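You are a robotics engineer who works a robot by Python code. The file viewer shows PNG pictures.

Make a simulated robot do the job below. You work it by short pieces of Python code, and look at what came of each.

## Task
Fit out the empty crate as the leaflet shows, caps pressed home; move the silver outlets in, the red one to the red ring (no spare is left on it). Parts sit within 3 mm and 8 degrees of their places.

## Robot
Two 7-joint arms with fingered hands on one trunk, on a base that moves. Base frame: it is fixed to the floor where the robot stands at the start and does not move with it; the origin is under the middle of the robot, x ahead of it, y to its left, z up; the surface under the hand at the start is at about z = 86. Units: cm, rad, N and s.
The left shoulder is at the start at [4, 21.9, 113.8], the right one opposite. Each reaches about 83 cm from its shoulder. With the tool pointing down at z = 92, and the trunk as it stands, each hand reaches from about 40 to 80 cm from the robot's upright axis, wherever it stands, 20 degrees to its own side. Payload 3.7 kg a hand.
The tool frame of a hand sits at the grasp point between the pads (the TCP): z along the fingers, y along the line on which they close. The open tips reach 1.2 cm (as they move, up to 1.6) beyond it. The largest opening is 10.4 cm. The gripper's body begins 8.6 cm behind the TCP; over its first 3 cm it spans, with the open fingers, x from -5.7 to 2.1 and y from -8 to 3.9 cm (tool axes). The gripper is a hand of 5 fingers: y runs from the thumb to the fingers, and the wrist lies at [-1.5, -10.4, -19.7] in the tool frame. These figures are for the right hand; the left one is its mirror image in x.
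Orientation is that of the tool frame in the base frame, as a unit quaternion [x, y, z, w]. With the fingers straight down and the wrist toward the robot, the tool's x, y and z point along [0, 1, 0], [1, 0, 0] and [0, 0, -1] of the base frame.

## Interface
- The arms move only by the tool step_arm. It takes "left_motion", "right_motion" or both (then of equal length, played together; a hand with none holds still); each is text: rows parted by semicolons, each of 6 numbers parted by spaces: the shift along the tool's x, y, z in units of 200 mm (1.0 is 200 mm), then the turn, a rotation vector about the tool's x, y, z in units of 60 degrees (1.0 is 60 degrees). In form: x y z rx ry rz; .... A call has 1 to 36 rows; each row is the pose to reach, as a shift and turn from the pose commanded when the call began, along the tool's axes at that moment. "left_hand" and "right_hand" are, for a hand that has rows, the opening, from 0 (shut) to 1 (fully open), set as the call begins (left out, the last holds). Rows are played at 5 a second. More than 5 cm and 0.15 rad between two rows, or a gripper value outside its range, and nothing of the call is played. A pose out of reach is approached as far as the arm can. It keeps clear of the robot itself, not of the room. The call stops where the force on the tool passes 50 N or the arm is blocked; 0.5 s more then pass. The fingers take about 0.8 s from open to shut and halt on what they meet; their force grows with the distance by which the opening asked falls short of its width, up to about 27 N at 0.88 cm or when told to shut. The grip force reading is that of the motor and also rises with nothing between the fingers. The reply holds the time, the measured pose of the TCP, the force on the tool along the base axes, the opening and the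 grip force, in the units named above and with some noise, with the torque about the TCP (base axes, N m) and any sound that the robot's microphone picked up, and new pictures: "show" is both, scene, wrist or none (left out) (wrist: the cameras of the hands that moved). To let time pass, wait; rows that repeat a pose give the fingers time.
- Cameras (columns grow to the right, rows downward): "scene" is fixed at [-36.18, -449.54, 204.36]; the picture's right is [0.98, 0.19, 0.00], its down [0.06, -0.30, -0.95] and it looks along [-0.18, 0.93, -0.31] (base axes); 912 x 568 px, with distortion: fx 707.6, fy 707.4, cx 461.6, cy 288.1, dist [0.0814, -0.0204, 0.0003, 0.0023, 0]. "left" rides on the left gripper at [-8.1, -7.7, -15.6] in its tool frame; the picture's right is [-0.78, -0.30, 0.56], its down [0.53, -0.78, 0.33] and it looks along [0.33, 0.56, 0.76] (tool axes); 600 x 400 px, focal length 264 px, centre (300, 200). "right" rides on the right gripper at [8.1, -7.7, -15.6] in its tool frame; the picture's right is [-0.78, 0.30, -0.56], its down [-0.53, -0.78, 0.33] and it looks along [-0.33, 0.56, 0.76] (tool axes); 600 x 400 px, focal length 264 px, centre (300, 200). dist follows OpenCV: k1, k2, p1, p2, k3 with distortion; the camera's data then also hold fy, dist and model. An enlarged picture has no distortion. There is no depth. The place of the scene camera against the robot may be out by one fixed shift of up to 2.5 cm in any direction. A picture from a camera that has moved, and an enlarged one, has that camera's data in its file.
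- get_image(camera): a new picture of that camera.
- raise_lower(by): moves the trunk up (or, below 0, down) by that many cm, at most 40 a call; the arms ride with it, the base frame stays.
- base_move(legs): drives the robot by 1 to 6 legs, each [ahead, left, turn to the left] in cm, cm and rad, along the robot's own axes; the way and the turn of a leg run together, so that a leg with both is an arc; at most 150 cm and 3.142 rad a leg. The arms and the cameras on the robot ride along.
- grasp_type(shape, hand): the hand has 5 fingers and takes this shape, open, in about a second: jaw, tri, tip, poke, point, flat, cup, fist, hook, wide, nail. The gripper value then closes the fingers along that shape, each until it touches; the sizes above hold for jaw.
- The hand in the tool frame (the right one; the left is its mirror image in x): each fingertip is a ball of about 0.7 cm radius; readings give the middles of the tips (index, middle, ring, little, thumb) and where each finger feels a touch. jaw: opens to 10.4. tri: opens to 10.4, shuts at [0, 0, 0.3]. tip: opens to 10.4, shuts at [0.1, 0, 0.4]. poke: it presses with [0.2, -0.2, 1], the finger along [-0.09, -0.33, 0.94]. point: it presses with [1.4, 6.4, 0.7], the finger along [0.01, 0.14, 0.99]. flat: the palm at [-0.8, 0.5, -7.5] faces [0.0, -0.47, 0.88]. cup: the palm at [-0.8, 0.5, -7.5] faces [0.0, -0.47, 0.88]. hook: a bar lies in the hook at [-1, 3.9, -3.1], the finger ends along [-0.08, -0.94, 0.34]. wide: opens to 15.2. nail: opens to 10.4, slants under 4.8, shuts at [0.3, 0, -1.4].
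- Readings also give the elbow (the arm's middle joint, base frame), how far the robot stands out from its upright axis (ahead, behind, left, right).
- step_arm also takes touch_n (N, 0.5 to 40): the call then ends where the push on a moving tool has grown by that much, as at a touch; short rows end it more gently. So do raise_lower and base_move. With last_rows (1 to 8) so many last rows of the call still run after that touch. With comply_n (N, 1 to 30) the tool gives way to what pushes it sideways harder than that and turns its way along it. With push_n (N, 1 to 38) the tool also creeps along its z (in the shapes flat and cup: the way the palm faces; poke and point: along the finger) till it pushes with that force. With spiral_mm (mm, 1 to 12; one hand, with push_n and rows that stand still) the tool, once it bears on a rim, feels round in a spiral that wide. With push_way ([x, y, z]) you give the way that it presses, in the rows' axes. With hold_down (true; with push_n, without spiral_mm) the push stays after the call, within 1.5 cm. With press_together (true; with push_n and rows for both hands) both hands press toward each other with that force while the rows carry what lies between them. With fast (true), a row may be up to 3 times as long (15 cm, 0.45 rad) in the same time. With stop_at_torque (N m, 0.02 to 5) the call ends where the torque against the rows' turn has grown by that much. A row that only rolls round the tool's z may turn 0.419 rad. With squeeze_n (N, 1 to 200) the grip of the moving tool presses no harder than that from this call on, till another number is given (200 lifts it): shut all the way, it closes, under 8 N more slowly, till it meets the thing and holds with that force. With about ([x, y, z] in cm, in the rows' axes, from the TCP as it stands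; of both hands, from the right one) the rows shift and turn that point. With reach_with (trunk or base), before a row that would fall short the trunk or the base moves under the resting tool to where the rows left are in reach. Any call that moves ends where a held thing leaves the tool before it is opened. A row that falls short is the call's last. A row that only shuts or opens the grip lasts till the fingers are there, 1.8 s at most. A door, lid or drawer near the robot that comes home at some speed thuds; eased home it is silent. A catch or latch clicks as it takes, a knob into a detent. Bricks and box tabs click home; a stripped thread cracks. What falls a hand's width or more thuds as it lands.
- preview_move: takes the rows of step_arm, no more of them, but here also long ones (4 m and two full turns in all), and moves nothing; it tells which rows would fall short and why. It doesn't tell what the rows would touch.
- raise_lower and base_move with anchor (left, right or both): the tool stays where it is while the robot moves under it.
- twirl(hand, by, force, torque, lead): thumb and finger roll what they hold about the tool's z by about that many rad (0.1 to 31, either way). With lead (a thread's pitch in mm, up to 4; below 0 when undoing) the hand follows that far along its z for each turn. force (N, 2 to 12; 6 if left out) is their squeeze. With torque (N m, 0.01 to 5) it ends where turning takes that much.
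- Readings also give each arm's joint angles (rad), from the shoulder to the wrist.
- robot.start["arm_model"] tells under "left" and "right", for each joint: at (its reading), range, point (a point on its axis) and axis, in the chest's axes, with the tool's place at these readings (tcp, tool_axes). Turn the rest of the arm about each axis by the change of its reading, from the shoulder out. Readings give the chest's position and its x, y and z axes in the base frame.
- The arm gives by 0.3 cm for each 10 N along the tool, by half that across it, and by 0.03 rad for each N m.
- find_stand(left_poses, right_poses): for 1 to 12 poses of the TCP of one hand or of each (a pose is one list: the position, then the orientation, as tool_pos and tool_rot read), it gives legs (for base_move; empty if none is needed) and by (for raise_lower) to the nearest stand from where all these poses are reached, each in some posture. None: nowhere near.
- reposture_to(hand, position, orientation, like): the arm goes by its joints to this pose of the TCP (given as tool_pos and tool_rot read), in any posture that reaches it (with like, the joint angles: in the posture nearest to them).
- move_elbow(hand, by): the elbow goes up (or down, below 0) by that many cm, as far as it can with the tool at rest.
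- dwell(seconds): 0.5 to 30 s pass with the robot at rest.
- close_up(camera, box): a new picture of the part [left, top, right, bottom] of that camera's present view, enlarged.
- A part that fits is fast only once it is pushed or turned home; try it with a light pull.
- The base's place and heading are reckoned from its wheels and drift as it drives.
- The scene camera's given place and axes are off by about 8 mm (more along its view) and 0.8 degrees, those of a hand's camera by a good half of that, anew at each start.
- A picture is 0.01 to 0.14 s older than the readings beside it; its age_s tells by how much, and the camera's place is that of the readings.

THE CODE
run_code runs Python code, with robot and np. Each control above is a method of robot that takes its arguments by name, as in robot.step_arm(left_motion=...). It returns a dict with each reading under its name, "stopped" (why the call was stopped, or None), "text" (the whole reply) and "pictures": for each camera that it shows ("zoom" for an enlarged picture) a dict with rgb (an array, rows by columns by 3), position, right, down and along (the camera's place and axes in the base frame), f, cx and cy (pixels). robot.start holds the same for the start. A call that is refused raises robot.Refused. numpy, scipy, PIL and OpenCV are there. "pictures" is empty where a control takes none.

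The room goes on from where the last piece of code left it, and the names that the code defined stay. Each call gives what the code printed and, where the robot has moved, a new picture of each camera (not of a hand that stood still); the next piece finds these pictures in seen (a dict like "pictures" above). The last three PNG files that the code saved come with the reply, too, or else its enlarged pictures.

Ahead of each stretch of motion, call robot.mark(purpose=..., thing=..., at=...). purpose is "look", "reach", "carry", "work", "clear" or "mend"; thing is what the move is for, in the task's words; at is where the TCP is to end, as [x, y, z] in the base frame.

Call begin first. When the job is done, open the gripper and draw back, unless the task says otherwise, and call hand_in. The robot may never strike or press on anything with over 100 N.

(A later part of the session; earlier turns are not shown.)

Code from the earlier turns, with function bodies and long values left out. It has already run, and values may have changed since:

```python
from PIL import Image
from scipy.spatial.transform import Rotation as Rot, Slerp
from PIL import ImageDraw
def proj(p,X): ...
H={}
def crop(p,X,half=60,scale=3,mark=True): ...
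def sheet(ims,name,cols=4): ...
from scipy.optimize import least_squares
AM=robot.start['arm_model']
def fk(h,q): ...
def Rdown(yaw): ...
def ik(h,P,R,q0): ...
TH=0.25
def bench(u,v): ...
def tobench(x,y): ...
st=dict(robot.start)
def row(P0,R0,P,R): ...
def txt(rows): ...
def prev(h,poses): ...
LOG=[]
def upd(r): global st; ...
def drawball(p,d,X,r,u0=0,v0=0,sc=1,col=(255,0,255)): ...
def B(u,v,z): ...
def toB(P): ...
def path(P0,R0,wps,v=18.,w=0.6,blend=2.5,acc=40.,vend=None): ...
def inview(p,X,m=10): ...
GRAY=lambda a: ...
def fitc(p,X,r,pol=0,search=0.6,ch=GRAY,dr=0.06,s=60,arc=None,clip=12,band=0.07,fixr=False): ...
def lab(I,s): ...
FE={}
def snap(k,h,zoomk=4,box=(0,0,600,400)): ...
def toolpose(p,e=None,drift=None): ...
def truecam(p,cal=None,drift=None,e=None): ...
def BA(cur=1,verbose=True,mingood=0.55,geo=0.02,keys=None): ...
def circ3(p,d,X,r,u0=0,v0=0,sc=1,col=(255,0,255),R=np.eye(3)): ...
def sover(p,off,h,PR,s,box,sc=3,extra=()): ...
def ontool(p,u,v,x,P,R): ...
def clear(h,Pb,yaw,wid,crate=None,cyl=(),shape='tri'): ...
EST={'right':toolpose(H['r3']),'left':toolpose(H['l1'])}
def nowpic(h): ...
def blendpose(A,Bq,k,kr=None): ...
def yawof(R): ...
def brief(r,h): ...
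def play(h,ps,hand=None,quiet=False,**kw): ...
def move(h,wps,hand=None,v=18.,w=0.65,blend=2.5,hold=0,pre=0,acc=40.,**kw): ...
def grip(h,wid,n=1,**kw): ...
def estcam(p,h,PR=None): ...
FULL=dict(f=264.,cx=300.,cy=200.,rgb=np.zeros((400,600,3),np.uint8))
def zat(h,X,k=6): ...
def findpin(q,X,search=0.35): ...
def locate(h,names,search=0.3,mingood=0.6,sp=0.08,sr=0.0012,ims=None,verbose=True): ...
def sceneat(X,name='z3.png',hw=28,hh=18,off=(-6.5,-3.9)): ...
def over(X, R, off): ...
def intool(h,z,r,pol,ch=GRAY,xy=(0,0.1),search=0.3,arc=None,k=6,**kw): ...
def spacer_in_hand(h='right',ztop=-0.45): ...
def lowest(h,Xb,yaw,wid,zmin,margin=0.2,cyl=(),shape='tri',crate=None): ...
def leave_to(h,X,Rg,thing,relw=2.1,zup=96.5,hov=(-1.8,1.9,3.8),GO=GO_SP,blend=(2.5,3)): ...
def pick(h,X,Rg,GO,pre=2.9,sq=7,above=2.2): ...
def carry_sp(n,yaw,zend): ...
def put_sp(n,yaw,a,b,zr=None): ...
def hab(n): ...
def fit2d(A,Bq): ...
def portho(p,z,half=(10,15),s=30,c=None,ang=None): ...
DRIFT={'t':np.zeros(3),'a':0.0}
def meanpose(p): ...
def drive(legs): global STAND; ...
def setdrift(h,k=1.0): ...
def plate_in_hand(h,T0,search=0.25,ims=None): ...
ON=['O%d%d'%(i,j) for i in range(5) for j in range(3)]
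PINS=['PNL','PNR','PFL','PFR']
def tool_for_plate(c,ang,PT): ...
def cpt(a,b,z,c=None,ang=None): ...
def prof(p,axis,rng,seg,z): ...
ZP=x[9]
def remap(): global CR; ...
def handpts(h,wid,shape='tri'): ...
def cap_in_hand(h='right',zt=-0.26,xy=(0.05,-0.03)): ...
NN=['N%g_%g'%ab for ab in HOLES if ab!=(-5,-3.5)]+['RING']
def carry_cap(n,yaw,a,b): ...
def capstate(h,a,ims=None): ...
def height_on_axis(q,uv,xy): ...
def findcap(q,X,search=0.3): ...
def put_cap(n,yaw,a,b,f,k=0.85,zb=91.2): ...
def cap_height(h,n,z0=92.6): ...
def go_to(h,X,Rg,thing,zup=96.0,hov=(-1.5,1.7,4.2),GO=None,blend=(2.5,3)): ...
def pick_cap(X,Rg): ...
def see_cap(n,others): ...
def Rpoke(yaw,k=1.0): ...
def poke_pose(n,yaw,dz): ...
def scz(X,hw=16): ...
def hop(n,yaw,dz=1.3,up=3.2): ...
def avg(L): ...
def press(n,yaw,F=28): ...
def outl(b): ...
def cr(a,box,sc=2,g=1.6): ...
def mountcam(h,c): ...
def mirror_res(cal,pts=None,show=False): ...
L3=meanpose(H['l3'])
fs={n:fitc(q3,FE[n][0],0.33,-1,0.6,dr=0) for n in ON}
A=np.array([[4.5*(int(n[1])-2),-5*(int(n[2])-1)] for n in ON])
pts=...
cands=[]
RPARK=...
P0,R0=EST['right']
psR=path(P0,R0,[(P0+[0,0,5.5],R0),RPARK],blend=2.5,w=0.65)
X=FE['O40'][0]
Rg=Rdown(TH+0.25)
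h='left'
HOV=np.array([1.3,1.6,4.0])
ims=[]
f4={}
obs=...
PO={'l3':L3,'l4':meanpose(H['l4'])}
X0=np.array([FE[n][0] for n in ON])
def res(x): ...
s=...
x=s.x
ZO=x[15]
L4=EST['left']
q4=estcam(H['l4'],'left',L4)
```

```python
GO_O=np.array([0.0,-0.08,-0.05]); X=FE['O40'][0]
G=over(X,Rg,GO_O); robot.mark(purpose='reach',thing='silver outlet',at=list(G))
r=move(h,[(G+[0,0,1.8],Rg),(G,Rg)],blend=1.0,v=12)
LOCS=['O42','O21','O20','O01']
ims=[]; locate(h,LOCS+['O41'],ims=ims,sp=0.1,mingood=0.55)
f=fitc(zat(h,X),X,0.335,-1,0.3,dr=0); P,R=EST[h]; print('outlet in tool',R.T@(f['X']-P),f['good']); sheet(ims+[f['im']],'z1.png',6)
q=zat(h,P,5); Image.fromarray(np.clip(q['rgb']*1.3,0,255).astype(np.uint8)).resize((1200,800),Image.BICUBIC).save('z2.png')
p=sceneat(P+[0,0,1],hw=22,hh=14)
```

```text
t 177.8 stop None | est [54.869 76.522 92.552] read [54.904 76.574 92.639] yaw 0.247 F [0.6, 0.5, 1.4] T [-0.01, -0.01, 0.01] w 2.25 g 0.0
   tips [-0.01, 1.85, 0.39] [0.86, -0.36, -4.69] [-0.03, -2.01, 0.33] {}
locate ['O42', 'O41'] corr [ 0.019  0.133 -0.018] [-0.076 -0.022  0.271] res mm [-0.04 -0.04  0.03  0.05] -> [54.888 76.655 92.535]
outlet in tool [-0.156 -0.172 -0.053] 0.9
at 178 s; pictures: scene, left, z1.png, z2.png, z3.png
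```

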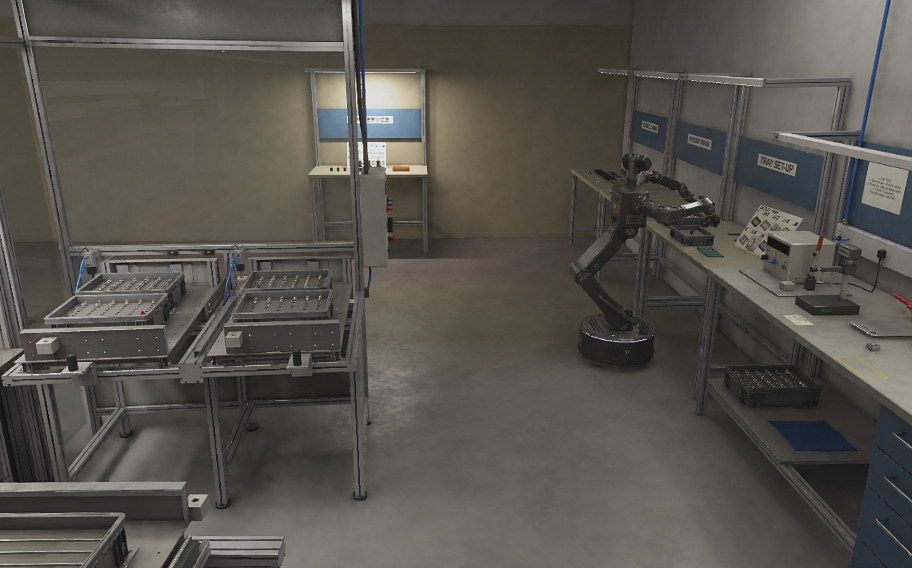

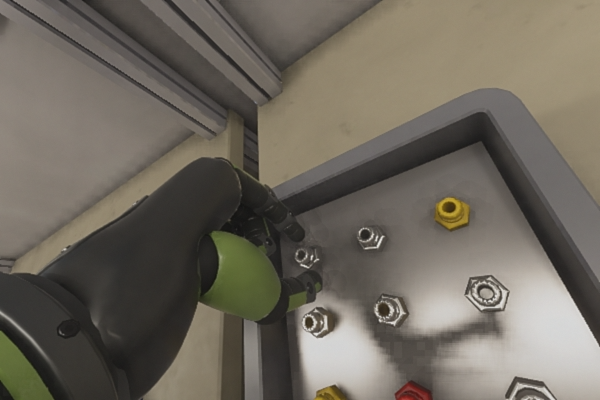

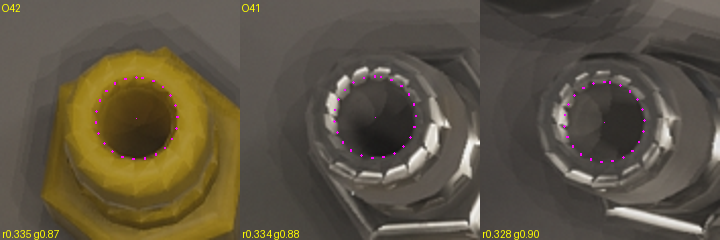

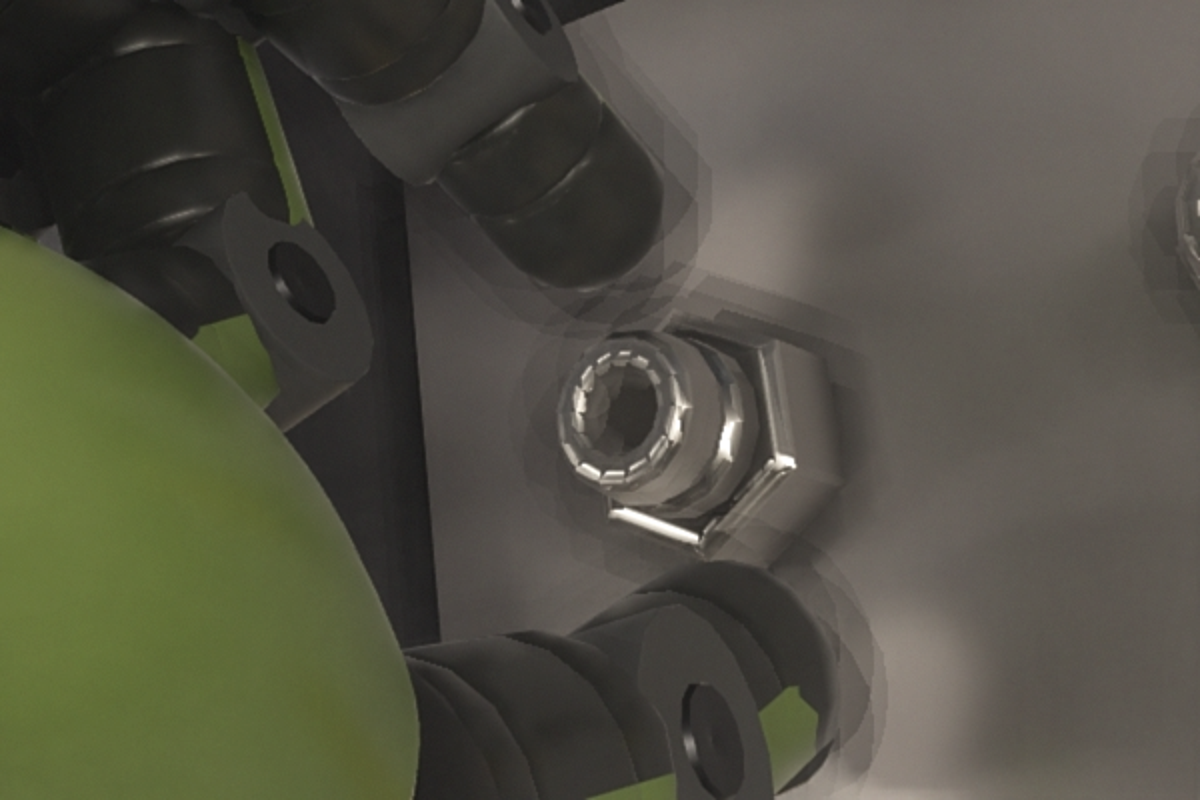

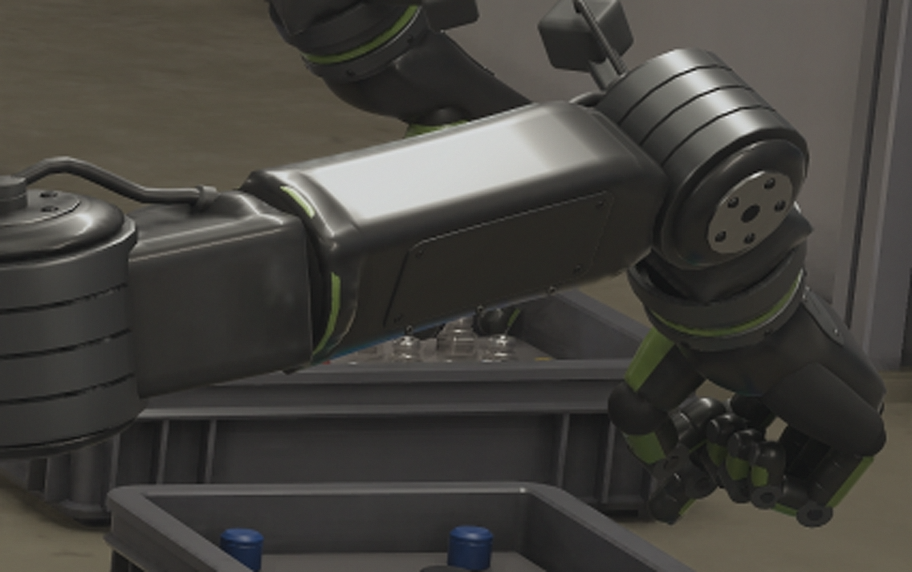

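```python
im=Image.fromarray(np.clip(q['rgb']*1.5,0,255).astype(np.uint8)).resize((1200,800),Image.BICUBIC); d=ImageDraw.Draw(im)
for i in(0,4): drawball(q,d,P+R@np.array(st['left_fingertips'][i]),0.7,0,0,2)
im.save('z1.png')
r=play(h,[(over(f['X'],Rg,GO_O),Rg)],quiet=True)
r=grip(h,0,squeeze_n=5.5)
def out_in_hand(zt=-0.05,xy=(0,-0.1),ch=GRAY):
    a=intool('left',zt,0.335,-1,ch,xy=xy,search=0.35); print('bore',a['t'],'r %.3f g %.2f'%(a['r'],a['good'])); return a
a=out_in_hand()
q=zat(h,EST[h][0],5); Image.fromarray(np.clip(q['rgb']*1.3,0,255).astype(np.uint8)).resize((1200,800),Image.BICUBIC).save('z2.png')
```

```text
t 179.7 stop None | est [54.888 76.477 92.568] read [55.032 76.487 92.712] yaw 0.247 F [0.5, 1.1, 1.3] T [0.02, -0.04, 0.0] w 0.67 g 5.2
   tips [-0.04, 1.01, 0.41] [0.87, -0.27, -5.2] [0.02, -1.3, 0.33] {'left_mean force': [0.03, 0.09, 1.11], 'left_touch': [[-0.03, 0.64, 0.56], None, None, None, [0.14, -0.82, 0.45]], 'right_mean force': [0.39, -0.02, 0.16]}
bore [ 0.028 -0.228 -0.05 ] r 0.326 g 0.82
at 180 s; pictures: scene, left, z1.png, z2.png
```

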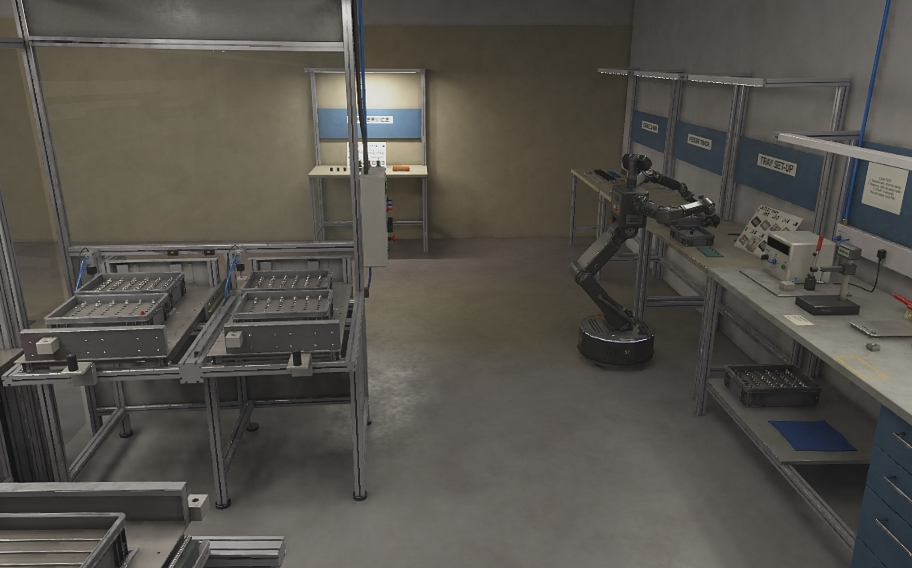

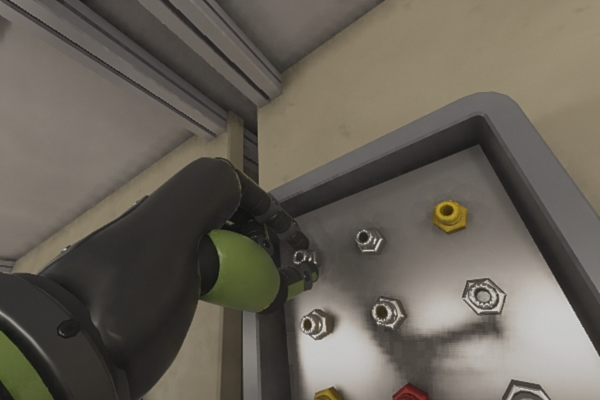

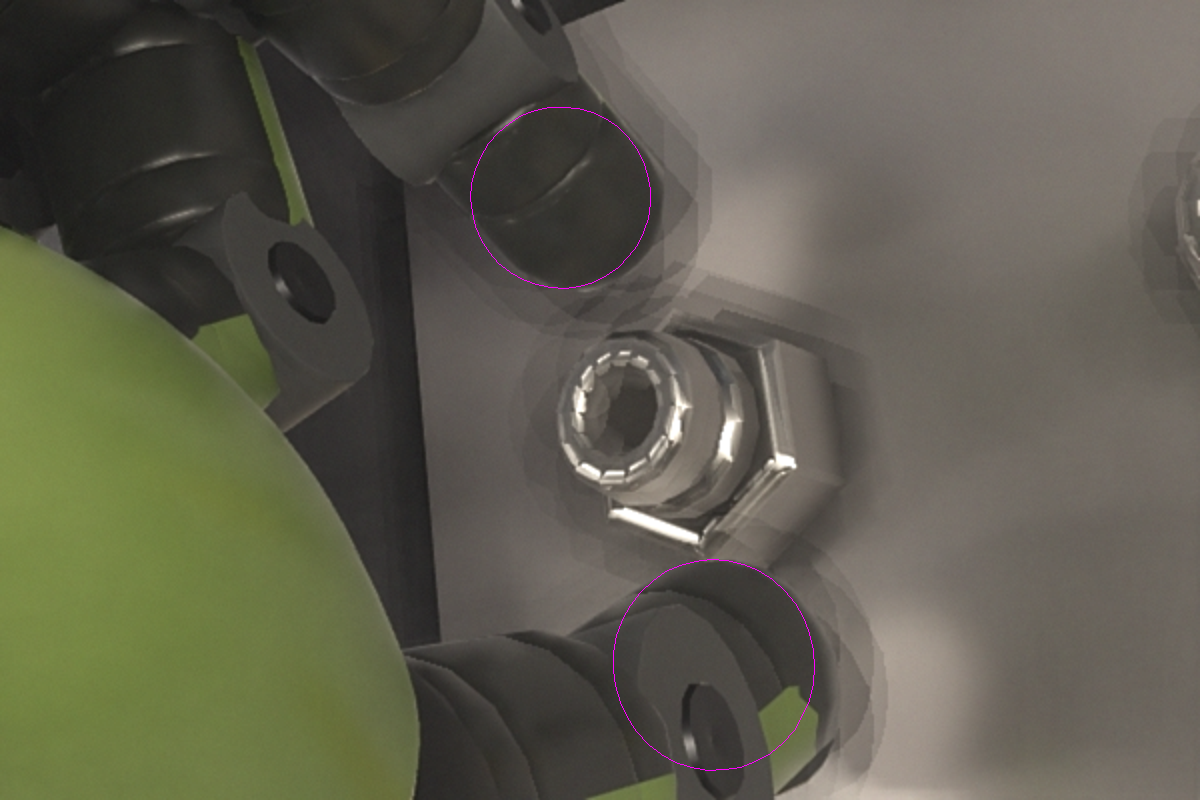

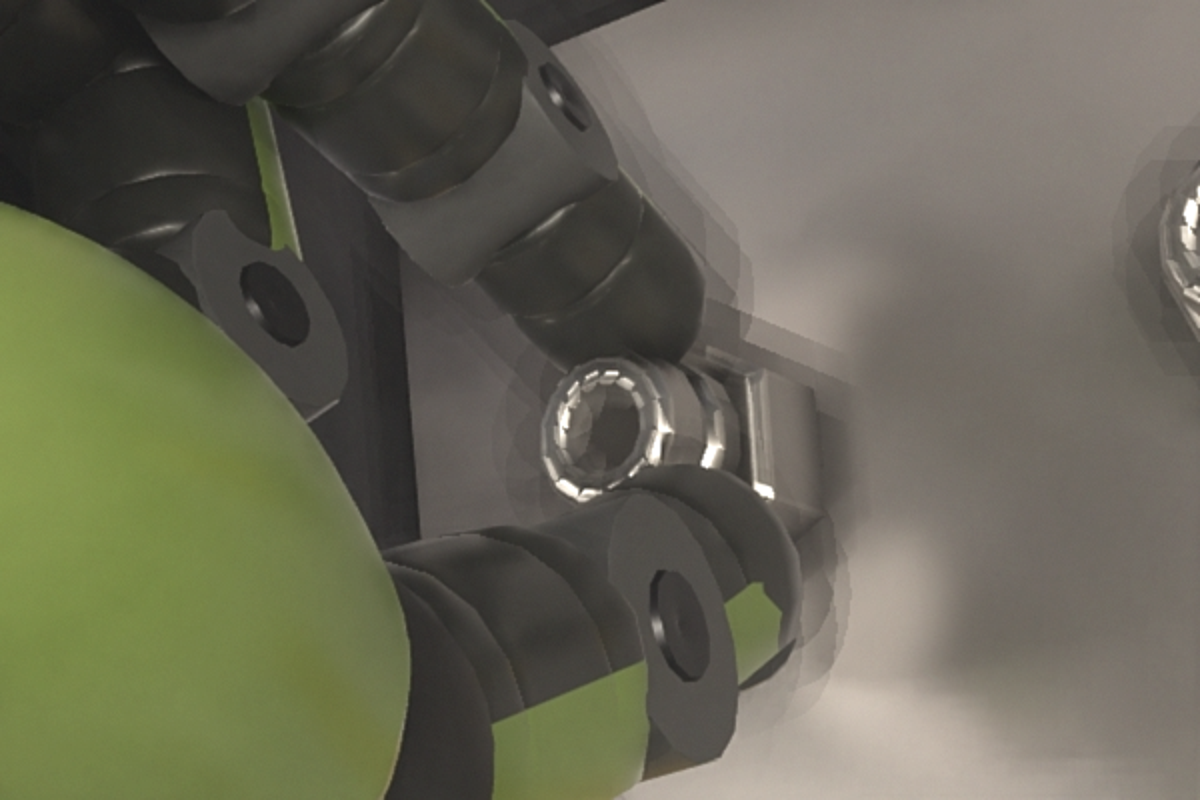

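```python
ORDER=[(5,7),(0,7),(-5,7),(5,3.5),(0,3.5),(-5,3.5),(5,-3.5),(0,-3.5),(5,-7),(0,-7),(-5,-7),(-5,-3.5)]
SRC=['O40','O41','O30','O31','O32','O22','O10','O11','O12','O00','O02','O21']
YT=-0.2; Rp=Rdown(TH+YT)
print(prev(h,[(EST[h][0]+[0,0,5],Rg)]+[(cpt(*ab,z),Rp) for ab in[(5,7),(-5,7),(5,-7),(-5,-7)] for z in(97.5,92.5)]).split('\n')[0])
def carry_out(ab,a,thing='silver outlet',zh=95.5):
    P0,R0=EST[h]; T=over(cpt(*ab,ZP),Rp,[a['t'][0],a['t'][1],0]); 
    robot.mark(purpose='carry',thing=thing,at=[T[0],T[1],92.6])
    d=T-P0; d[2]=0; d/=np.linalg.norm(d)
    r=move(h,[([P0[0],P0[1],98.6],R0),(np.r_[T[:2]-d[:2]*2.0,98.2],blendpose((P0,R0),(T,Rp),0.95)[1]),([T[0],T[1],zh],Rp)],blend=(3.5,3.5),v=20,acc=30)
    return r
r=carry_out(ORDER[0],a)
FREE=[n for n in NN]
ims=[]; locate(h,FREE,ims=ims,sp=0.25,sr=0.002,search=0.6,mingood=0.75)
a=out_in_hand(a['t'][2],a['t'][:2]); sheet(ims+[a['im']],'z1.png',7)
P,R=EST[h]
qL=zat(h,P+[0,0,-1.5],6); locate('right',NN,mingood=0.8,sp=0.1,sr=0.002,verbose=False); qR=zat('right',P+[0,0,-2],8)
def up(q,g=1.3): return Image.fromarray(np.clip(q['rgb']*g,0,255).astype(np.uint8)).resize((900,600),Image.BICUBIC)
sheet([up(qL),up(qR)],'z2.png',2)
p=sceneat(P+[0,0,-1],hw=18,hh=11)
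```

```text
left hand would fall short: row 2, 3, 4, 5, 6, 7, 8, 9 (row 2: joint 1, 2 at its end (1 is at the shoulder); short by 7.3 cm and 0.07 rad; another posture of the arm reaches the last pose; with reach_with the robot looks for a place from which the rows are in reach)
t 183.6 stop None | est [42.258 38.014 98.271] read [42.258 38.014 98.271] yaw -0.127 F [0.4, 0.2, -0.3] T [-0.02, 0.01, -0.01] w 0.52 g 2.8
   tips [-0.09, 1.03, 0.51] [0.79, -0.33, -5.41] [0.02, -1.3, 0.33] {'left_touch': [[0.04, 0.61, 0.55], None, None, None, [0.0, -0.73, 0.38]], 'left hand out of reach, approached as far as the arm can': 'row 14 (row 14: joint 1, 2 at its end (1 is at the shoulder); short by 2.1 cm and 0.017 rad)'}
locate ['N-5_7', 'N0_7', 'N0_3.5', 'N5_7', 'N5_3.5', 'N5_-3.5'] corr [-0.019  0.016 -0.005] [ 0.128  0.278 -3.252] res mm [-0.01  0.03 -0.05 -0.04 -0.03 -0.02  0.02 -0.01  0.02  0.01  0.05  0.03] -> [42.239 38.03  98.266]
bore [-0.049 -0.211 -0.05 ] r 0.312 g 0.88
at 184 s; pictures: scene, left, z1.png, z2.png, z3.png
```

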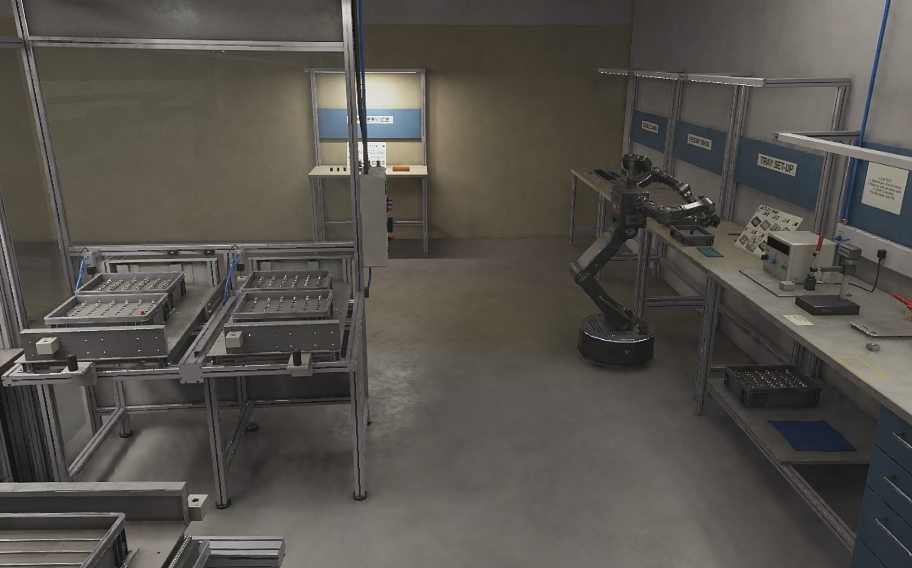

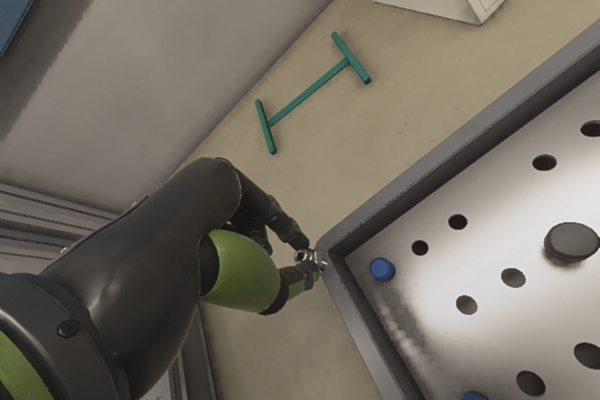

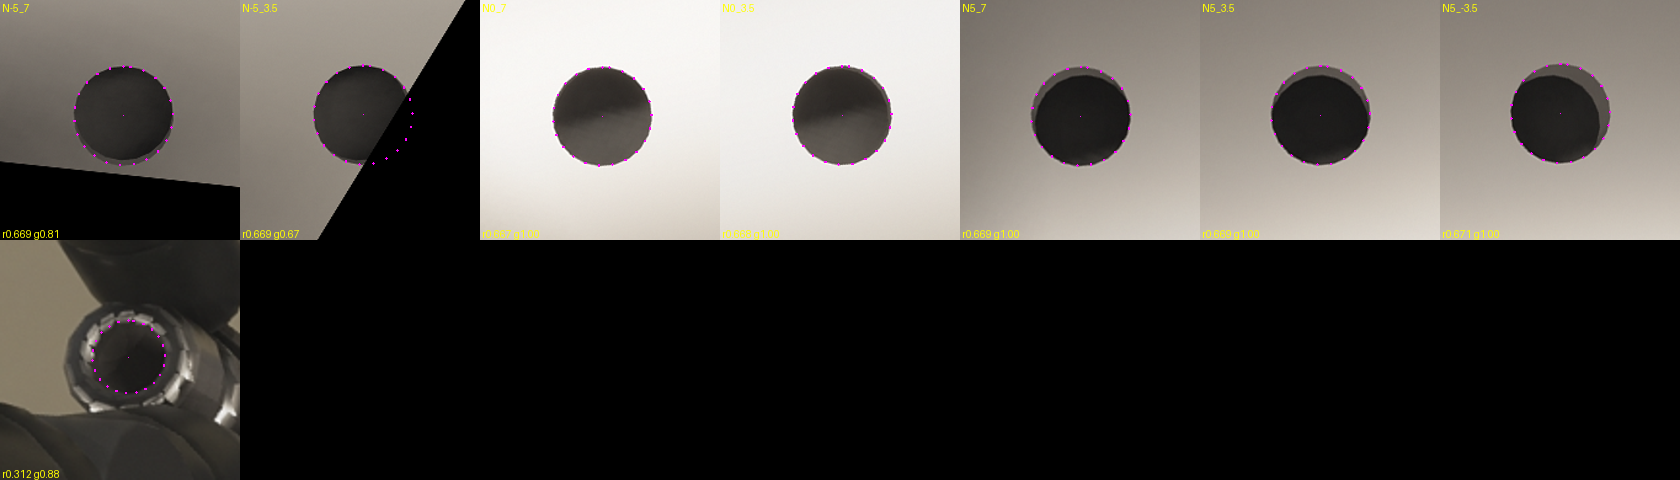

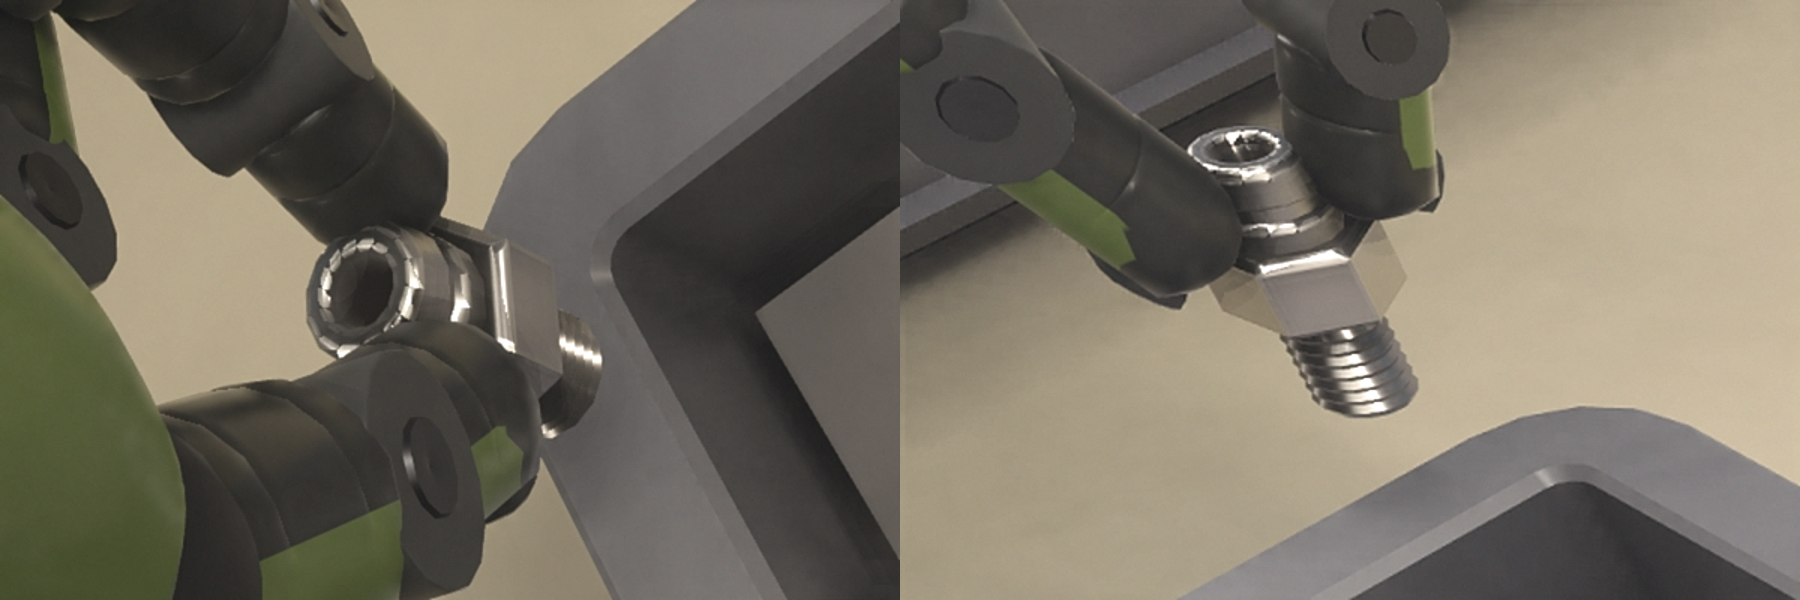

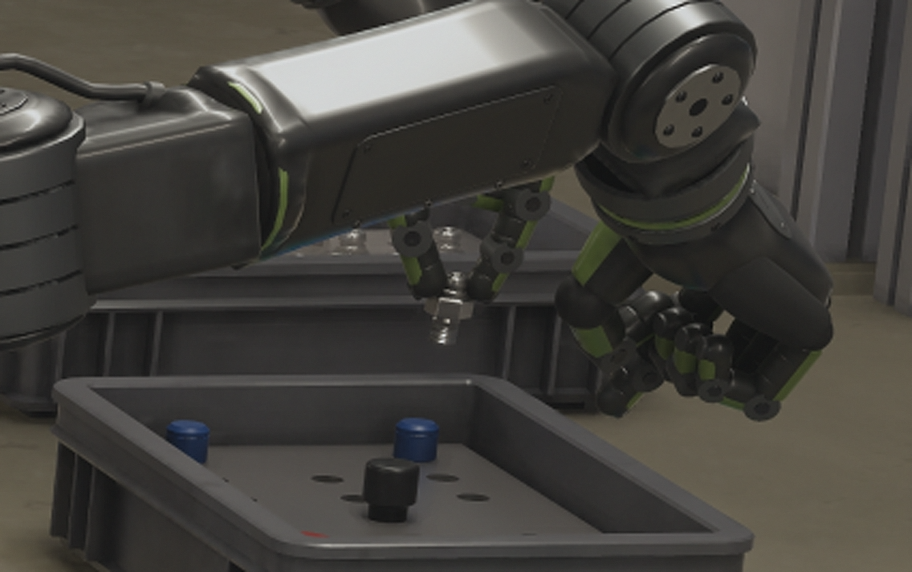

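```python
print(st['left_joint angles'],toB(st['left_elbow']),st['chest position'],st['trunk travel left (down, up)'])
for L_ in LOG[-7:]: print(L_['time'],L_['left_joint angles'],toB(L_['left_elbow']))
def tochest(P,R):
    C=np.array(st['chest axes']).T; return C.T@(P-np.array(st['chest position'])),C.T@R
rg=np.array(AM['left']['range'])
def family(P,R,q0,h='left',n=40,step=0.08):
    Pc,Rc=tochest(P,R); q,e=ik(h,Pc,Rc,np.array(q0)); out=[]
    for sgn in(1,-1):
        qq=q.copy(); nv=None
        for i in range(n):
            J=np.zeros((6,7)); p0,r0,_=fk(h,qq)
            for j in range(7):
                d=np.zeros(7);d[j]=1e-4; p1,r1,_=fk(h,qq+d); J[:,j]=np.r_[p1-p0,20*Rot.from_matrix(r1@r0.T).as_rotvec()]/1e-4
            v=np.linalg.svd(J)[2][-1]; v*= (sgn*np.sign(v[2]) if nv is None else np.sign(v@nv)); nv=v
            qq=qq+step*v; p0,r0,_=fk(h,qq); qq=qq+np.linalg.pinv(J)@np.r_[Pc-p0,20*Rot.from_matrix(Rc@r0.T).as_rotvec()]
            m=np.minimum(qq-rg[:,0],rg[:,1]-qq)
            out.append((sgn*(i+1),qq.copy(),fk(h,qq)[2][3],m))
            if m.min()<-0.3: break
    return sorted(out,key=lambda t:t[0])
for t_ in family(*EST['left'],st['left_joint angles'],n=60)[::5]: print(t_[0],t_[1],'elbow',t_[2],'margin %.2f j%d'%(t_[3].min(),t_[3].argmin()+1))
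```

```text
[-1.159, 2.555, 1.211, 1.922, 1.216, -1.114, 1.335] [ 20.831  67.556 124.07 ] [-15.25, 26.42, 113.49] [-37.4, 9.8]
171.9 [0.934, 1.937, -0.426, 1.852, 1.883, -1.368, 0.119] [-12.044  81.287 121.5  ]
172.8 [0.934, 1.937, -0.428, 1.852, 1.883, -1.368, 0.119] [-12.044  81.287 121.5  ]
176.5 [-0.941, 2.327, 0.492, 1.234, 1.876, -0.621, 0.52] [ 14.86   73.798 125.78 ]
177.8 [-1.114, 2.342, 0.56, 1.086, 1.934, -0.564, 0.419] [ 16.937  73.484 122.41 ]
178.4 [-1.114, 2.347, 0.56, 1.084, 1.932, -0.562, 0.424] [ 16.939  73.411 122.59 ]
179.7 [-1.114, 2.347, 0.56, 1.084, 1.932, -0.562, 0.424] [ 16.939  73.411 122.59 ]
183.6 [-1.159, 2.555, 1.211, 1.922, 1.216, -1.114, 1.335] [ 20.831  67.556 124.07 ]
-13 [-0.704  2.874  0.596  1.928  1.458 -0.56   1.501] elbow [25.143 28.911 22.62 ] margin -0.31 j2
-8 [-0.851  2.711  0.813  1.928  1.361 -0.787  1.442] elbow [26.93  33.536 18.527] margin -0.15 j2
-3 [-1.032  2.592  1.053  1.928  1.272 -0.993  1.373] elbow [28.403 36.7   13.677] margin -0.03 j2
3 [-1.278  2.514  1.361  1.928  1.166 -1.215  1.283] elbow [29.705 38.68   7.528] margin -0.13 j1
8 [-1.493  2.5    1.624  1.928  1.073 -1.383  1.198] elbow [30.433 39.025  2.359] margin -0.34 j1
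at 184 s; pictures: none, as the robot has not moved
```

```python
qlike=np.array([1.98,0.587,-1.93,1.92,1.216,-1.114,1.335])
tests=[('T5,7',cpt(5,7,92.6),YT),('T-5,7',cpt(-5,7,92.6),YT),('T-5,7hi',cpt(-5,7,98),YT),('T-5,-7',cpt(-5,-7,92.6),YT),('T5,-7',cpt(5,-7,92.6),YT),('mid',B(35,50,98),0),('O41',FE['O41'][0],0.25),('O30',FE['O30'][0],0.25),('O10',FE['O10'][0],0.25),('O00',FE['O00'][0],0.25),('O00y0',FE['O00'][0],-0.2),('O02',FE['O02'][0],0.25)]
for nm,P_,y in tests:
    F=family(P_,Rdown(TH+y),qlike,n=45,step=0.1); ok=[t_ for t_ in F if t_[3].min()>0.15 and t_[1][1]<1.5]
    if not ok: print(nm,'none',max(t_[3].min() for t_ in F)); continue
    ez=[t_[2][2] for t_ in ok]; m=min(ok,key=lambda t_:abs(t_[2][2]+3))
    print(nm,'elbow z range %.0f..%.0f'%(min(ez),max(ez)),'at about -3:',np.round(m[1],2),np.round(m[2]),'margin %.2f'%m[3].min())
```

```text
T5,7 elbow z range -19..18 at about -3: [ 1.44  0.47 -1.46  1.94  0.86 -1.46  1.26] [33. 34. -4.] margin 0.55
T-5,7 elbow z range -10..23 at about -3: [ 1.48  0.48 -1.53  2.28  0.86 -1.63  1.56] [33. 35. -2.] margin 0.23
T-5,7hi elbow z range -4..27 at about -3: [ 1.46  0.45 -1.3   2.27  0.97 -1.78  1.47] [33. 34. -3.] margin 0.22
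T-5,-7 elbow z range -9..20 at about -3: [ 1.49  0.01 -1.54  1.91  0.85 -1.69  1.64] [36. 20. -2.] margin 0.32
T5,-7 elbow z range -18..17 at about -3: [ 1.48  0.03 -1.51  1.59  0.85 -1.48  1.36] [36. 21. -3.] margin 0.44
mid elbow z range -12..15 at about -3: [ 1.34  1.04 -1.14  2.28  1.03 -1.57  1.15] [21. 48. -3.] margin 0.23
O41 elbow z range -16..7 at about -3: [ 1.37  0.94 -1.28  1.21  1.09 -1.09  0.56] [24. 46. -3.] margin 0.92
O30 elbow z range -18..7 at about -3: [ 1.31  1.12 -1.23  1.34  1.14 -1.07  0.51] [19. 49. -3.] margin 0.94
O10 elbow z range -22..4 at about -3: [ 0.97  1.39 -0.92  1.73  1.11 -1.1   0.64] [11. 53. -3.] margin 0.78
O00 elbow z range -23..-3 at about -3: [ 0.14  1.48 -0.12  1.9   1.11 -1.09  0.67] [ 6. 53. -3.] margin 0.62
O00y0 elbow z range -22..-3 at about -3: [ 0.03  1.48  0.01  1.75  1.51 -0.98 -0.03] [ 6. 53. -3.] margin 0.77
O02 elbow z range -22..4 at about -3: [ 1.03  1.38 -1.02  2.1   0.96 -1.26  1.01] [11. 52. -3.] margin 0.41
at 184 s; pictures: none, as the robot has not moved
```

```python
P0,R0=EST[h]; Tup=P0+np.r_[bench(0.5,1.5),5.5]
t_=prev(h,[(Tup,R0)]).split('\n')[0]; print(t_)
robot.mark(purpose='mend',thing='silver outlet',at=list(cpt(5,7,103.5)))
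if t_.startswith('every'):
    r=move(h,[(Tup,R0)],v=14)
    Rz=Rot.from_euler('z',-DRIFT['a']).as_matrix(); Pt=Rz@(cpt(5,7,103.5)-DRIFT['t'])
    try:
        r=upd(robot.reposture_to(hand='left',position=[float(v) for v in Pt],orientation=[float(v) for v in Rot.from_matrix(Rz@Rp).as_quat()],like=[1.44,0.47,-1.3,1.95,0.9,-1.6,1.26]))
        EST[h]=meanpose(nowpic(h)); brief(r,h); print(r['left_joint angles'],toB(r['left_elbow']))
    except robot.Refused as e: print('refused',e)
```

```text
every row is in reach
t 184.9 stop None | est [ 42.768  39.523 103.814] read [ 42.936  39.482 104.085] yaw -0.126 F [0.1, 0.6, -0.7] T [0.02, -0.04, 0.02] w 0.52 g 2.7
   tips [-0.09, 1.03, 0.51] [0.79, -0.33, -5.41] [0.02, -1.3, 0.33] {'left_touch': [[0.01, 0.58, 0.47], None, None, None, [-0.02, -0.7, 0.5]]}
refused it found no way there; nothing moved
at 185 s; pictures: scene, left
```

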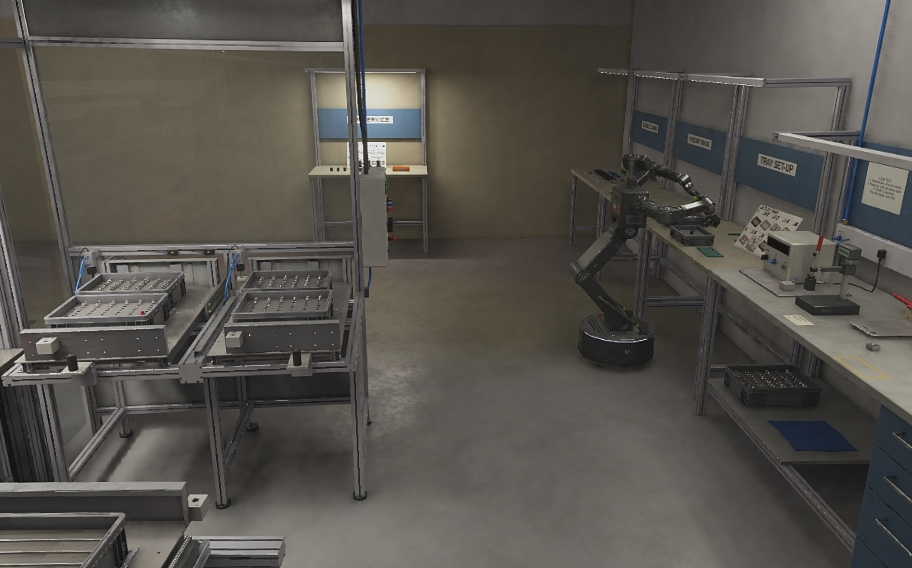

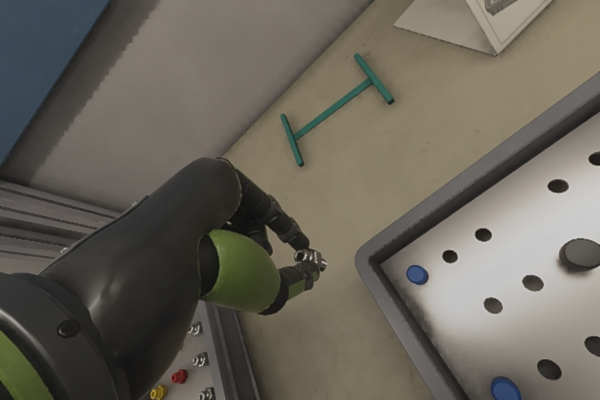

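```python
qn=np.array(st['left_joint angles']); print(qn)
C=np.array(st['chest axes']).T; c0=np.array(st['chest position'])
def jpath(qa,qb,n=16):
    Ps=[];tl=[];el=[]
    for t in np.linspace(0,1,n):
        p,R,pts=fk('left',qa+(qb-qa)*t); Ps.append(C@p+c0); tl.append(np.degrees(np.arccos(-(C@R)[2,2]))); el.append((C@pts[3]+c0)[2])
    Ps=np.array(Ps); d=Ps[-1]-Ps[0]; L=np.linalg.norm(d); s=np.clip((Ps-Ps[0])@d/L**2,0,1)
    dev=np.linalg.norm(Ps-Ps[0]-s[:,None]*d,axis=1).max()
    return dev,min(Ps[0,2],Ps[-1,2])-Ps[:,2].min(),max(tl),np.linalg.norm(np.diff(Ps,axis=0),axis=1).sum(),min(el),Ps
out=[]
for u_ in(34,40,46):
  for v_ in(40,48,56,64,72):
    for z_ in(104,):
      for y in(-0.5,-0.1,0.3):
        F=family(B(u_,v_,z_),Rdown(TH+y),qlike,n=26,step=0.14)
        for t_ in F[::2]:
            if t_[3].min()>0.15 and t_[1][1]<1.42:
                dev,sink,tilt,L,el,Ps=jpath(qn,t_[1]); out.append((L+np.hypot(u_-39.8,v_-31.4),u_,v_,z_,y,dev,sink,tilt,el,t_[1]))
ok=[o for o in out if o[5]<18.5 and o[6]<4]; ok.sort(key=lambda o:o[0]); print(len(out),len(ok))
for o in ok[:14]: print('cost %.0f'%o[0],o[1:5],'dev %.1f sink %.1f tilt %.0f elbow z %.0f'%o[5:9],np.round(o[9],2))
```

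```text
[-1.014  2.534  1.201  1.866  1.398 -1.114  1.197]
code91:7: RuntimeWarning: invalid value encountered in arccos
  p,R,pts=fk('left',qa+(qb-qa)*t); Ps.append(C@p+c0); tl.append(np.degrees(np.arccos(-(C@R)[2,2]))); el.append((C@pts[3]+c0)[2])
395 67
cost 84 (34, 56, 104, -0.5) dev 17.8 sink 0.7 tilt nan elbow z 108 [ 0.98  1.14 -0.48  2.12  1.43 -1.54  0.31]
cost 85 (34, 56, 104, -0.5) dev 18.0 sink 0.6 tilt nan elbow z 110 [ 1.12  1.22 -0.67  2.12  1.48 -1.44  0.32]
cost 86 (34, 56, 104, -0.5) dev 18.2 sink 1.1 tilt nan elbow z 104 [ 0.88  1.02 -0.3   2.12  1.37 -1.68  0.28]
cost 86 (34, 64, 104, -0.5) dev 11.5 sink 0.0 tilt nan elbow z 110 [ 0.81  1.35 -0.36  1.98  1.59 -1.41  0.04]
cost 87 (34, 64, 104, -0.5) dev 11.7 sink 0.0 tilt nan elbow z 107 [ 0.7   1.25 -0.17  1.98  1.52 -1.53  0.04]
cost 87 (34, 64, 104, -0.1) dev 11.8 sink 0.0 tilt nan elbow z 110 [ 0.85  1.34 -0.39  2.11  1.34 -1.5   0.53]
cost 87 (34, 64, 104, -0.1) dev 11.9 sink 0.0 tilt nan elbow z 107 [ 0.73  1.23 -0.2   2.11  1.28 -1.62  0.5 ]
cost 87 (34, 64, 104, -0.5) dev 12.1 sink 0.0 tilt nan elbow z 112 [ 0.97  1.41 -0.56  1.98  1.64 -1.34  0.04]
cost 88 (34, 64, 104, -0.1) dev 12.5 sink 0.0 tilt nan elbow z 112 [ 1.01  1.4  -0.59  2.11  1.37 -1.43  0.55]
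cost 90 (34, 64, 104, -0.5) dev 12.8 sink 0.1 tilt nan elbow z 104 [ 0.67  1.1  -0.03  1.98  1.43 -1.69  0.02]
cost 90 (34, 64, 104, -0.1) dev 12.9 sink 0.2 tilt nan elbow z 103 [ 0.69  1.08 -0.06  2.11  1.19 -1.77  0.45]
cost 92 (34, 64, 104, 0.3) dev 13.7 sink 0.4 tilt nan elbow z 108 [ 0.94  1.2  -0.44  2.19  1.09 -1.81  0.95]
cost 92 (34, 72, 104, -0.5) dev 10.3 sink 0.0 tilt nan elbow z 109 [ 0.49  1.38 -0.    1.78  1.65 -1.46 -0.23]
cost 93 (34, 64, 104, 0.3) dev 13.9 sink 0.4 tilt nan elbow z 111 [ 1.09  1.28 -0.64  2.19  1.14 -1.72  1.  ]
at 185 s; pictures: none, as the robot has not moved
```

```python
Pg,Rg_=B(34,60,104),Rdown(TH-0.3)
qg,e=ik('left',*tochest(Pg,Rg_),np.array([0.88,1.2,-0.36,2.1,1.38,-1.55,0.35])); print(qg,e)
dev,sink,tilt,L,el,Ps=jpath(qn,qg); print(dev,sink,L,el); print(np.array([toB(p) for p in Ps[::3]]))
print([round(float(np.degrees(np.arccos(np.clip(-(C@fk('left',qn+(qg-qn)*t)[1])[2,2],-1,1))))) for t in np.linspace(0,1,6)])
robot.mark(purpose='mend',thing='silver outlet',at=list(Pg))
Rz=Rot.from_euler('z',-DRIFT['a']).as_matrix(); Pt=Rz@(Pg-DRIFT['t'])
try:
    r=upd(robot.reposture_to(hand='left',position=[float(v) for v in Pt],orientation=[float(v) for v in Rot.from_matrix(Rz@Rg_).as_quat()],like=[float(v) for v in qg]))
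    EST[h]=meanpose(nowpic(h)); brief(r,h); print(r['left_joint angles'],toB(r['left_elbow']))
    print(prev(h,[(cpt(5,7,98),Rp),(cpt(5,7,92.5),Rp),(cpt(5,7,98),Rp)]+[(cpt(*ab,z),Rp) for ab in[(-5,7),(5,-7),(-5,-7)] for z in(97.5,92.5,97.5)]).split('\n')[0])
except robot.Refused as e: print('refused',e)
```

```text
[ 0.872  1.209 -0.363  2.124  1.367 -1.562  0.411] 1.4053351341863903e-05
14.567262163811769 0.2673531638815234 56.07692939680498 107.6404781627793
[[ 42.94   39.184 104.059]
 [ 42.82   57.358 110.539]
 [ 37.408  69.69  112.103]
 [ 33.006  73.543 108.581]
 [ 32.53   69.334 104.577]
 [ 33.997  59.998 104.   ]]
[0, 12, 12, 5, 1, 0]
refused it found no way there; nothing moved
at 185 s; pictures: scene
```

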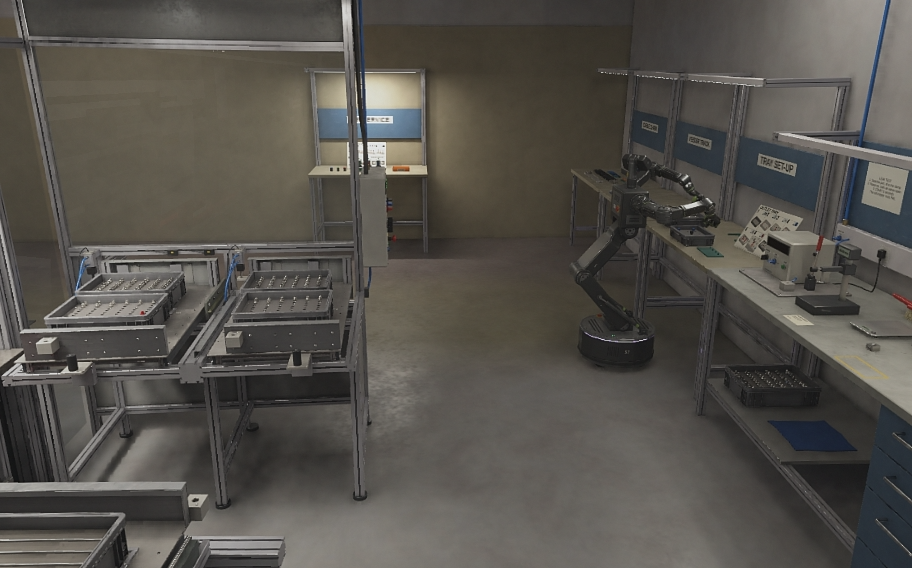

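```python
def tdev(qa,qb):
    Ps=jpath(qa,qb)[5]; return np.linalg.norm(Ps-(Ps[0]+np.linspace(0,1,len(Ps))[:,None]*(Ps[-1]-Ps[0])),axis=1).max()
def try_repost(Pg,Rg_,like):
    Rz=Rot.from_euler('z',-DRIFT['a']).as_matrix(); Pt=Rz@(Pg-DRIFT['t'])
    kw={} if like is None else dict(like=[float(v) for v in like])
    try:
        r=upd(robot.reposture_to(hand='left',position=[float(v) for v in Pt],orientation=[float(v) for v in Rot.from_matrix(Rz@Rg_).as_quat()],**kw))
    except robot.Refused as e: print('refused',e); return None
    EST['left']=meanpose(nowpic('left')); brief(r,'left'); print(r['left_joint angles'],toB(r['left_elbow'])); return r
import warnings; warnings.filterwarnings('ignore')
cs=[]
for u_,v_,y,q0 in[(34,64,-0.3,[0.8,1.3,-0.3,2.05,1.45,-1.5,0.3]),(34,68,-0.3,[0.6,1.3,-0.1,1.95,1.45,-1.5,0.15]),(34,72,-0.3,[0.4,1.35,0.05,1.85,1.5,-1.5,0.0]),(32,76,-0.2,[0.0,1.35,0.4,1.85,1.5,-1.5,0.0])]:
    Pg,Rg_=B(u_,v_,104),Rdown(TH+y); qg,e=ik('left',*tochest(Pg,Rg_),np.array(q0)); cs.append((Pg,Rg_,qg)); print(u_,v_,np.round(qg,2),'dev %.1f'%jpath(qn,qg)[0],'timed %.1f'%tdev(qn,qg))
for Pg,Rg_,qg in cs[:3]:
    robot.mark(purpose='mend',thing='silver outlet',at=list(Pg))
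    r=try_repost(Pg,Rg_,qg)
    if r: break
```

```text
34 64 [ 0.76  1.33 -0.29  2.05  1.45 -1.46  0.29] dev 11.4 timed 21.9
34 68 [ 0.55  1.33 -0.04  1.97  1.47 -1.48  0.14] dev 10.1 timed 19.8
34 72 [ 0.4   1.35  0.12  1.86  1.51 -1.48  0.01] dev 10.2 timed 18.3
32 76 [ 0.05  1.34  0.51  1.85  1.48 -1.51 -0.01] dev 10.1 timed 14.7
t 188.9 stop None | est [ 33.876  64.087 103.988] read [ 33.876  64.087 103.988] yaw -0.295 F [0.4, -0.6, 0.1] T [0.0, -0.01, -0.01] w 0.64 g 3.8
   tips [-0.17, 0.98, 0.38] [0.84, -0.43, -5.4] [0.02, -1.3, 0.33] {'left_touch': [[0.03, 0.57, 0.45], None, None, None, [0.05, -0.71, 0.35]]}
[0.78, 1.304, -0.29, 2.054, 1.433, -1.492, 0.295] [  3.173  81.788 108.87 ]
at 189 s; pictures: scene, left
```

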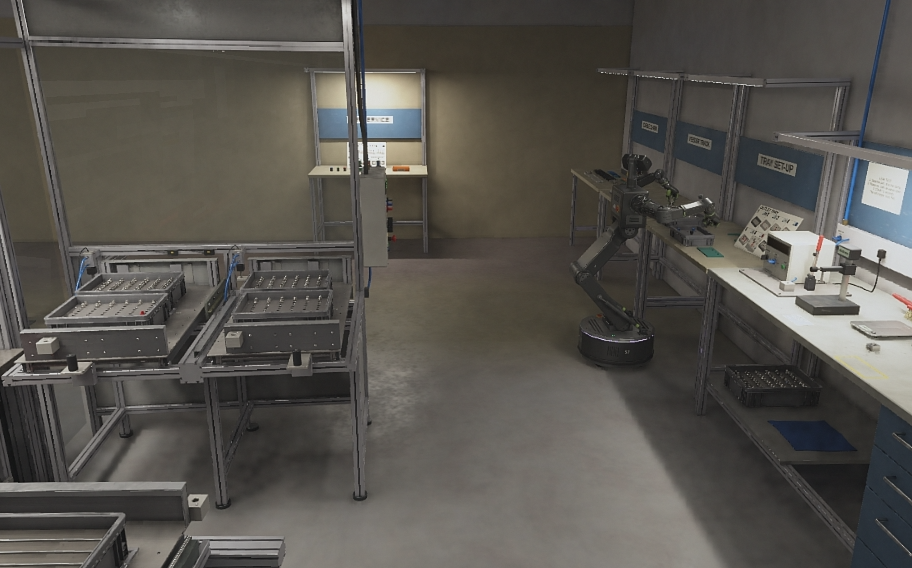

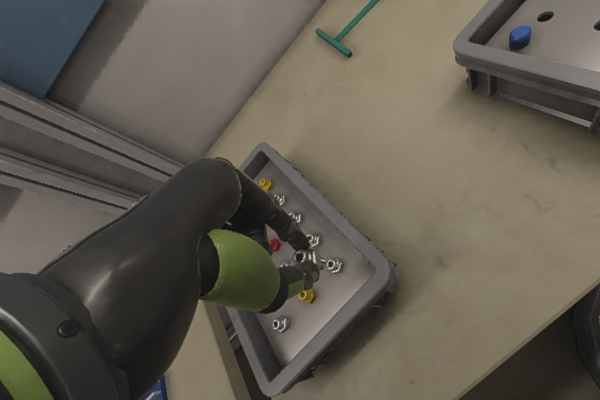

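```python
print(h, st['time'], toB(EST['left'][0]), st['left_joint angles'], st['left_grip_width'], st['left_grasp_force'])
def prevE(h,poses):
    P0,R0=EST[h]
    return robot.preview_move(**{h+'_motion':txt([row(P0,R0,P,R) for P,R in poses])})['text'].split('\n')[0]
a=out_in_hand(-0.05,(-0.05,-0.2))
print(prevE(h,[(cpt(5,7,98),Rp),(cpt(5,7,92.5),Rp),(cpt(5,7,98),Rp)]+[(cpt(*ab,z),Rp) for ab in[(-5,7),(5,-7),(-5,-7)] for z in(97.5,92.5,97.5)]))
print(prevE(h,[(cpt(5,7,98),Rp),(FE['O41'][0]+[0,0,5],Rdown(TH+0.25)),(FE['O41'][0],Rdown(TH+0.25)),(FE['O41'][0]+[0,0,5],Rdown(TH+0.25)),(cpt(0,7,97),Rp),(FE['O00'][0]+[0,0,5],Rdown(TH+0.25)),(FE['O00'][0],Rdown(TH+0.25)),(FE['O00'][0]+[0,0,5],Rdown(TH+0.25)),(cpt(-5,-7,97),Rp)]))
q=zat(h,EST[h][0]+[0,0,-1.5],6); up(q).save('z1.png')
```

```text
left 188.9 [ 33.876  64.087 103.988] [0.78, 1.304, -0.29, 2.054, 1.433, -1.492, 0.295] 0.64 3.8
bore [ 0.067 -0.26  -0.05 ] r 0.322 g 0.84
every row is in reach
every row is in reach
at 189 s; pictures: scene, z1.png
```

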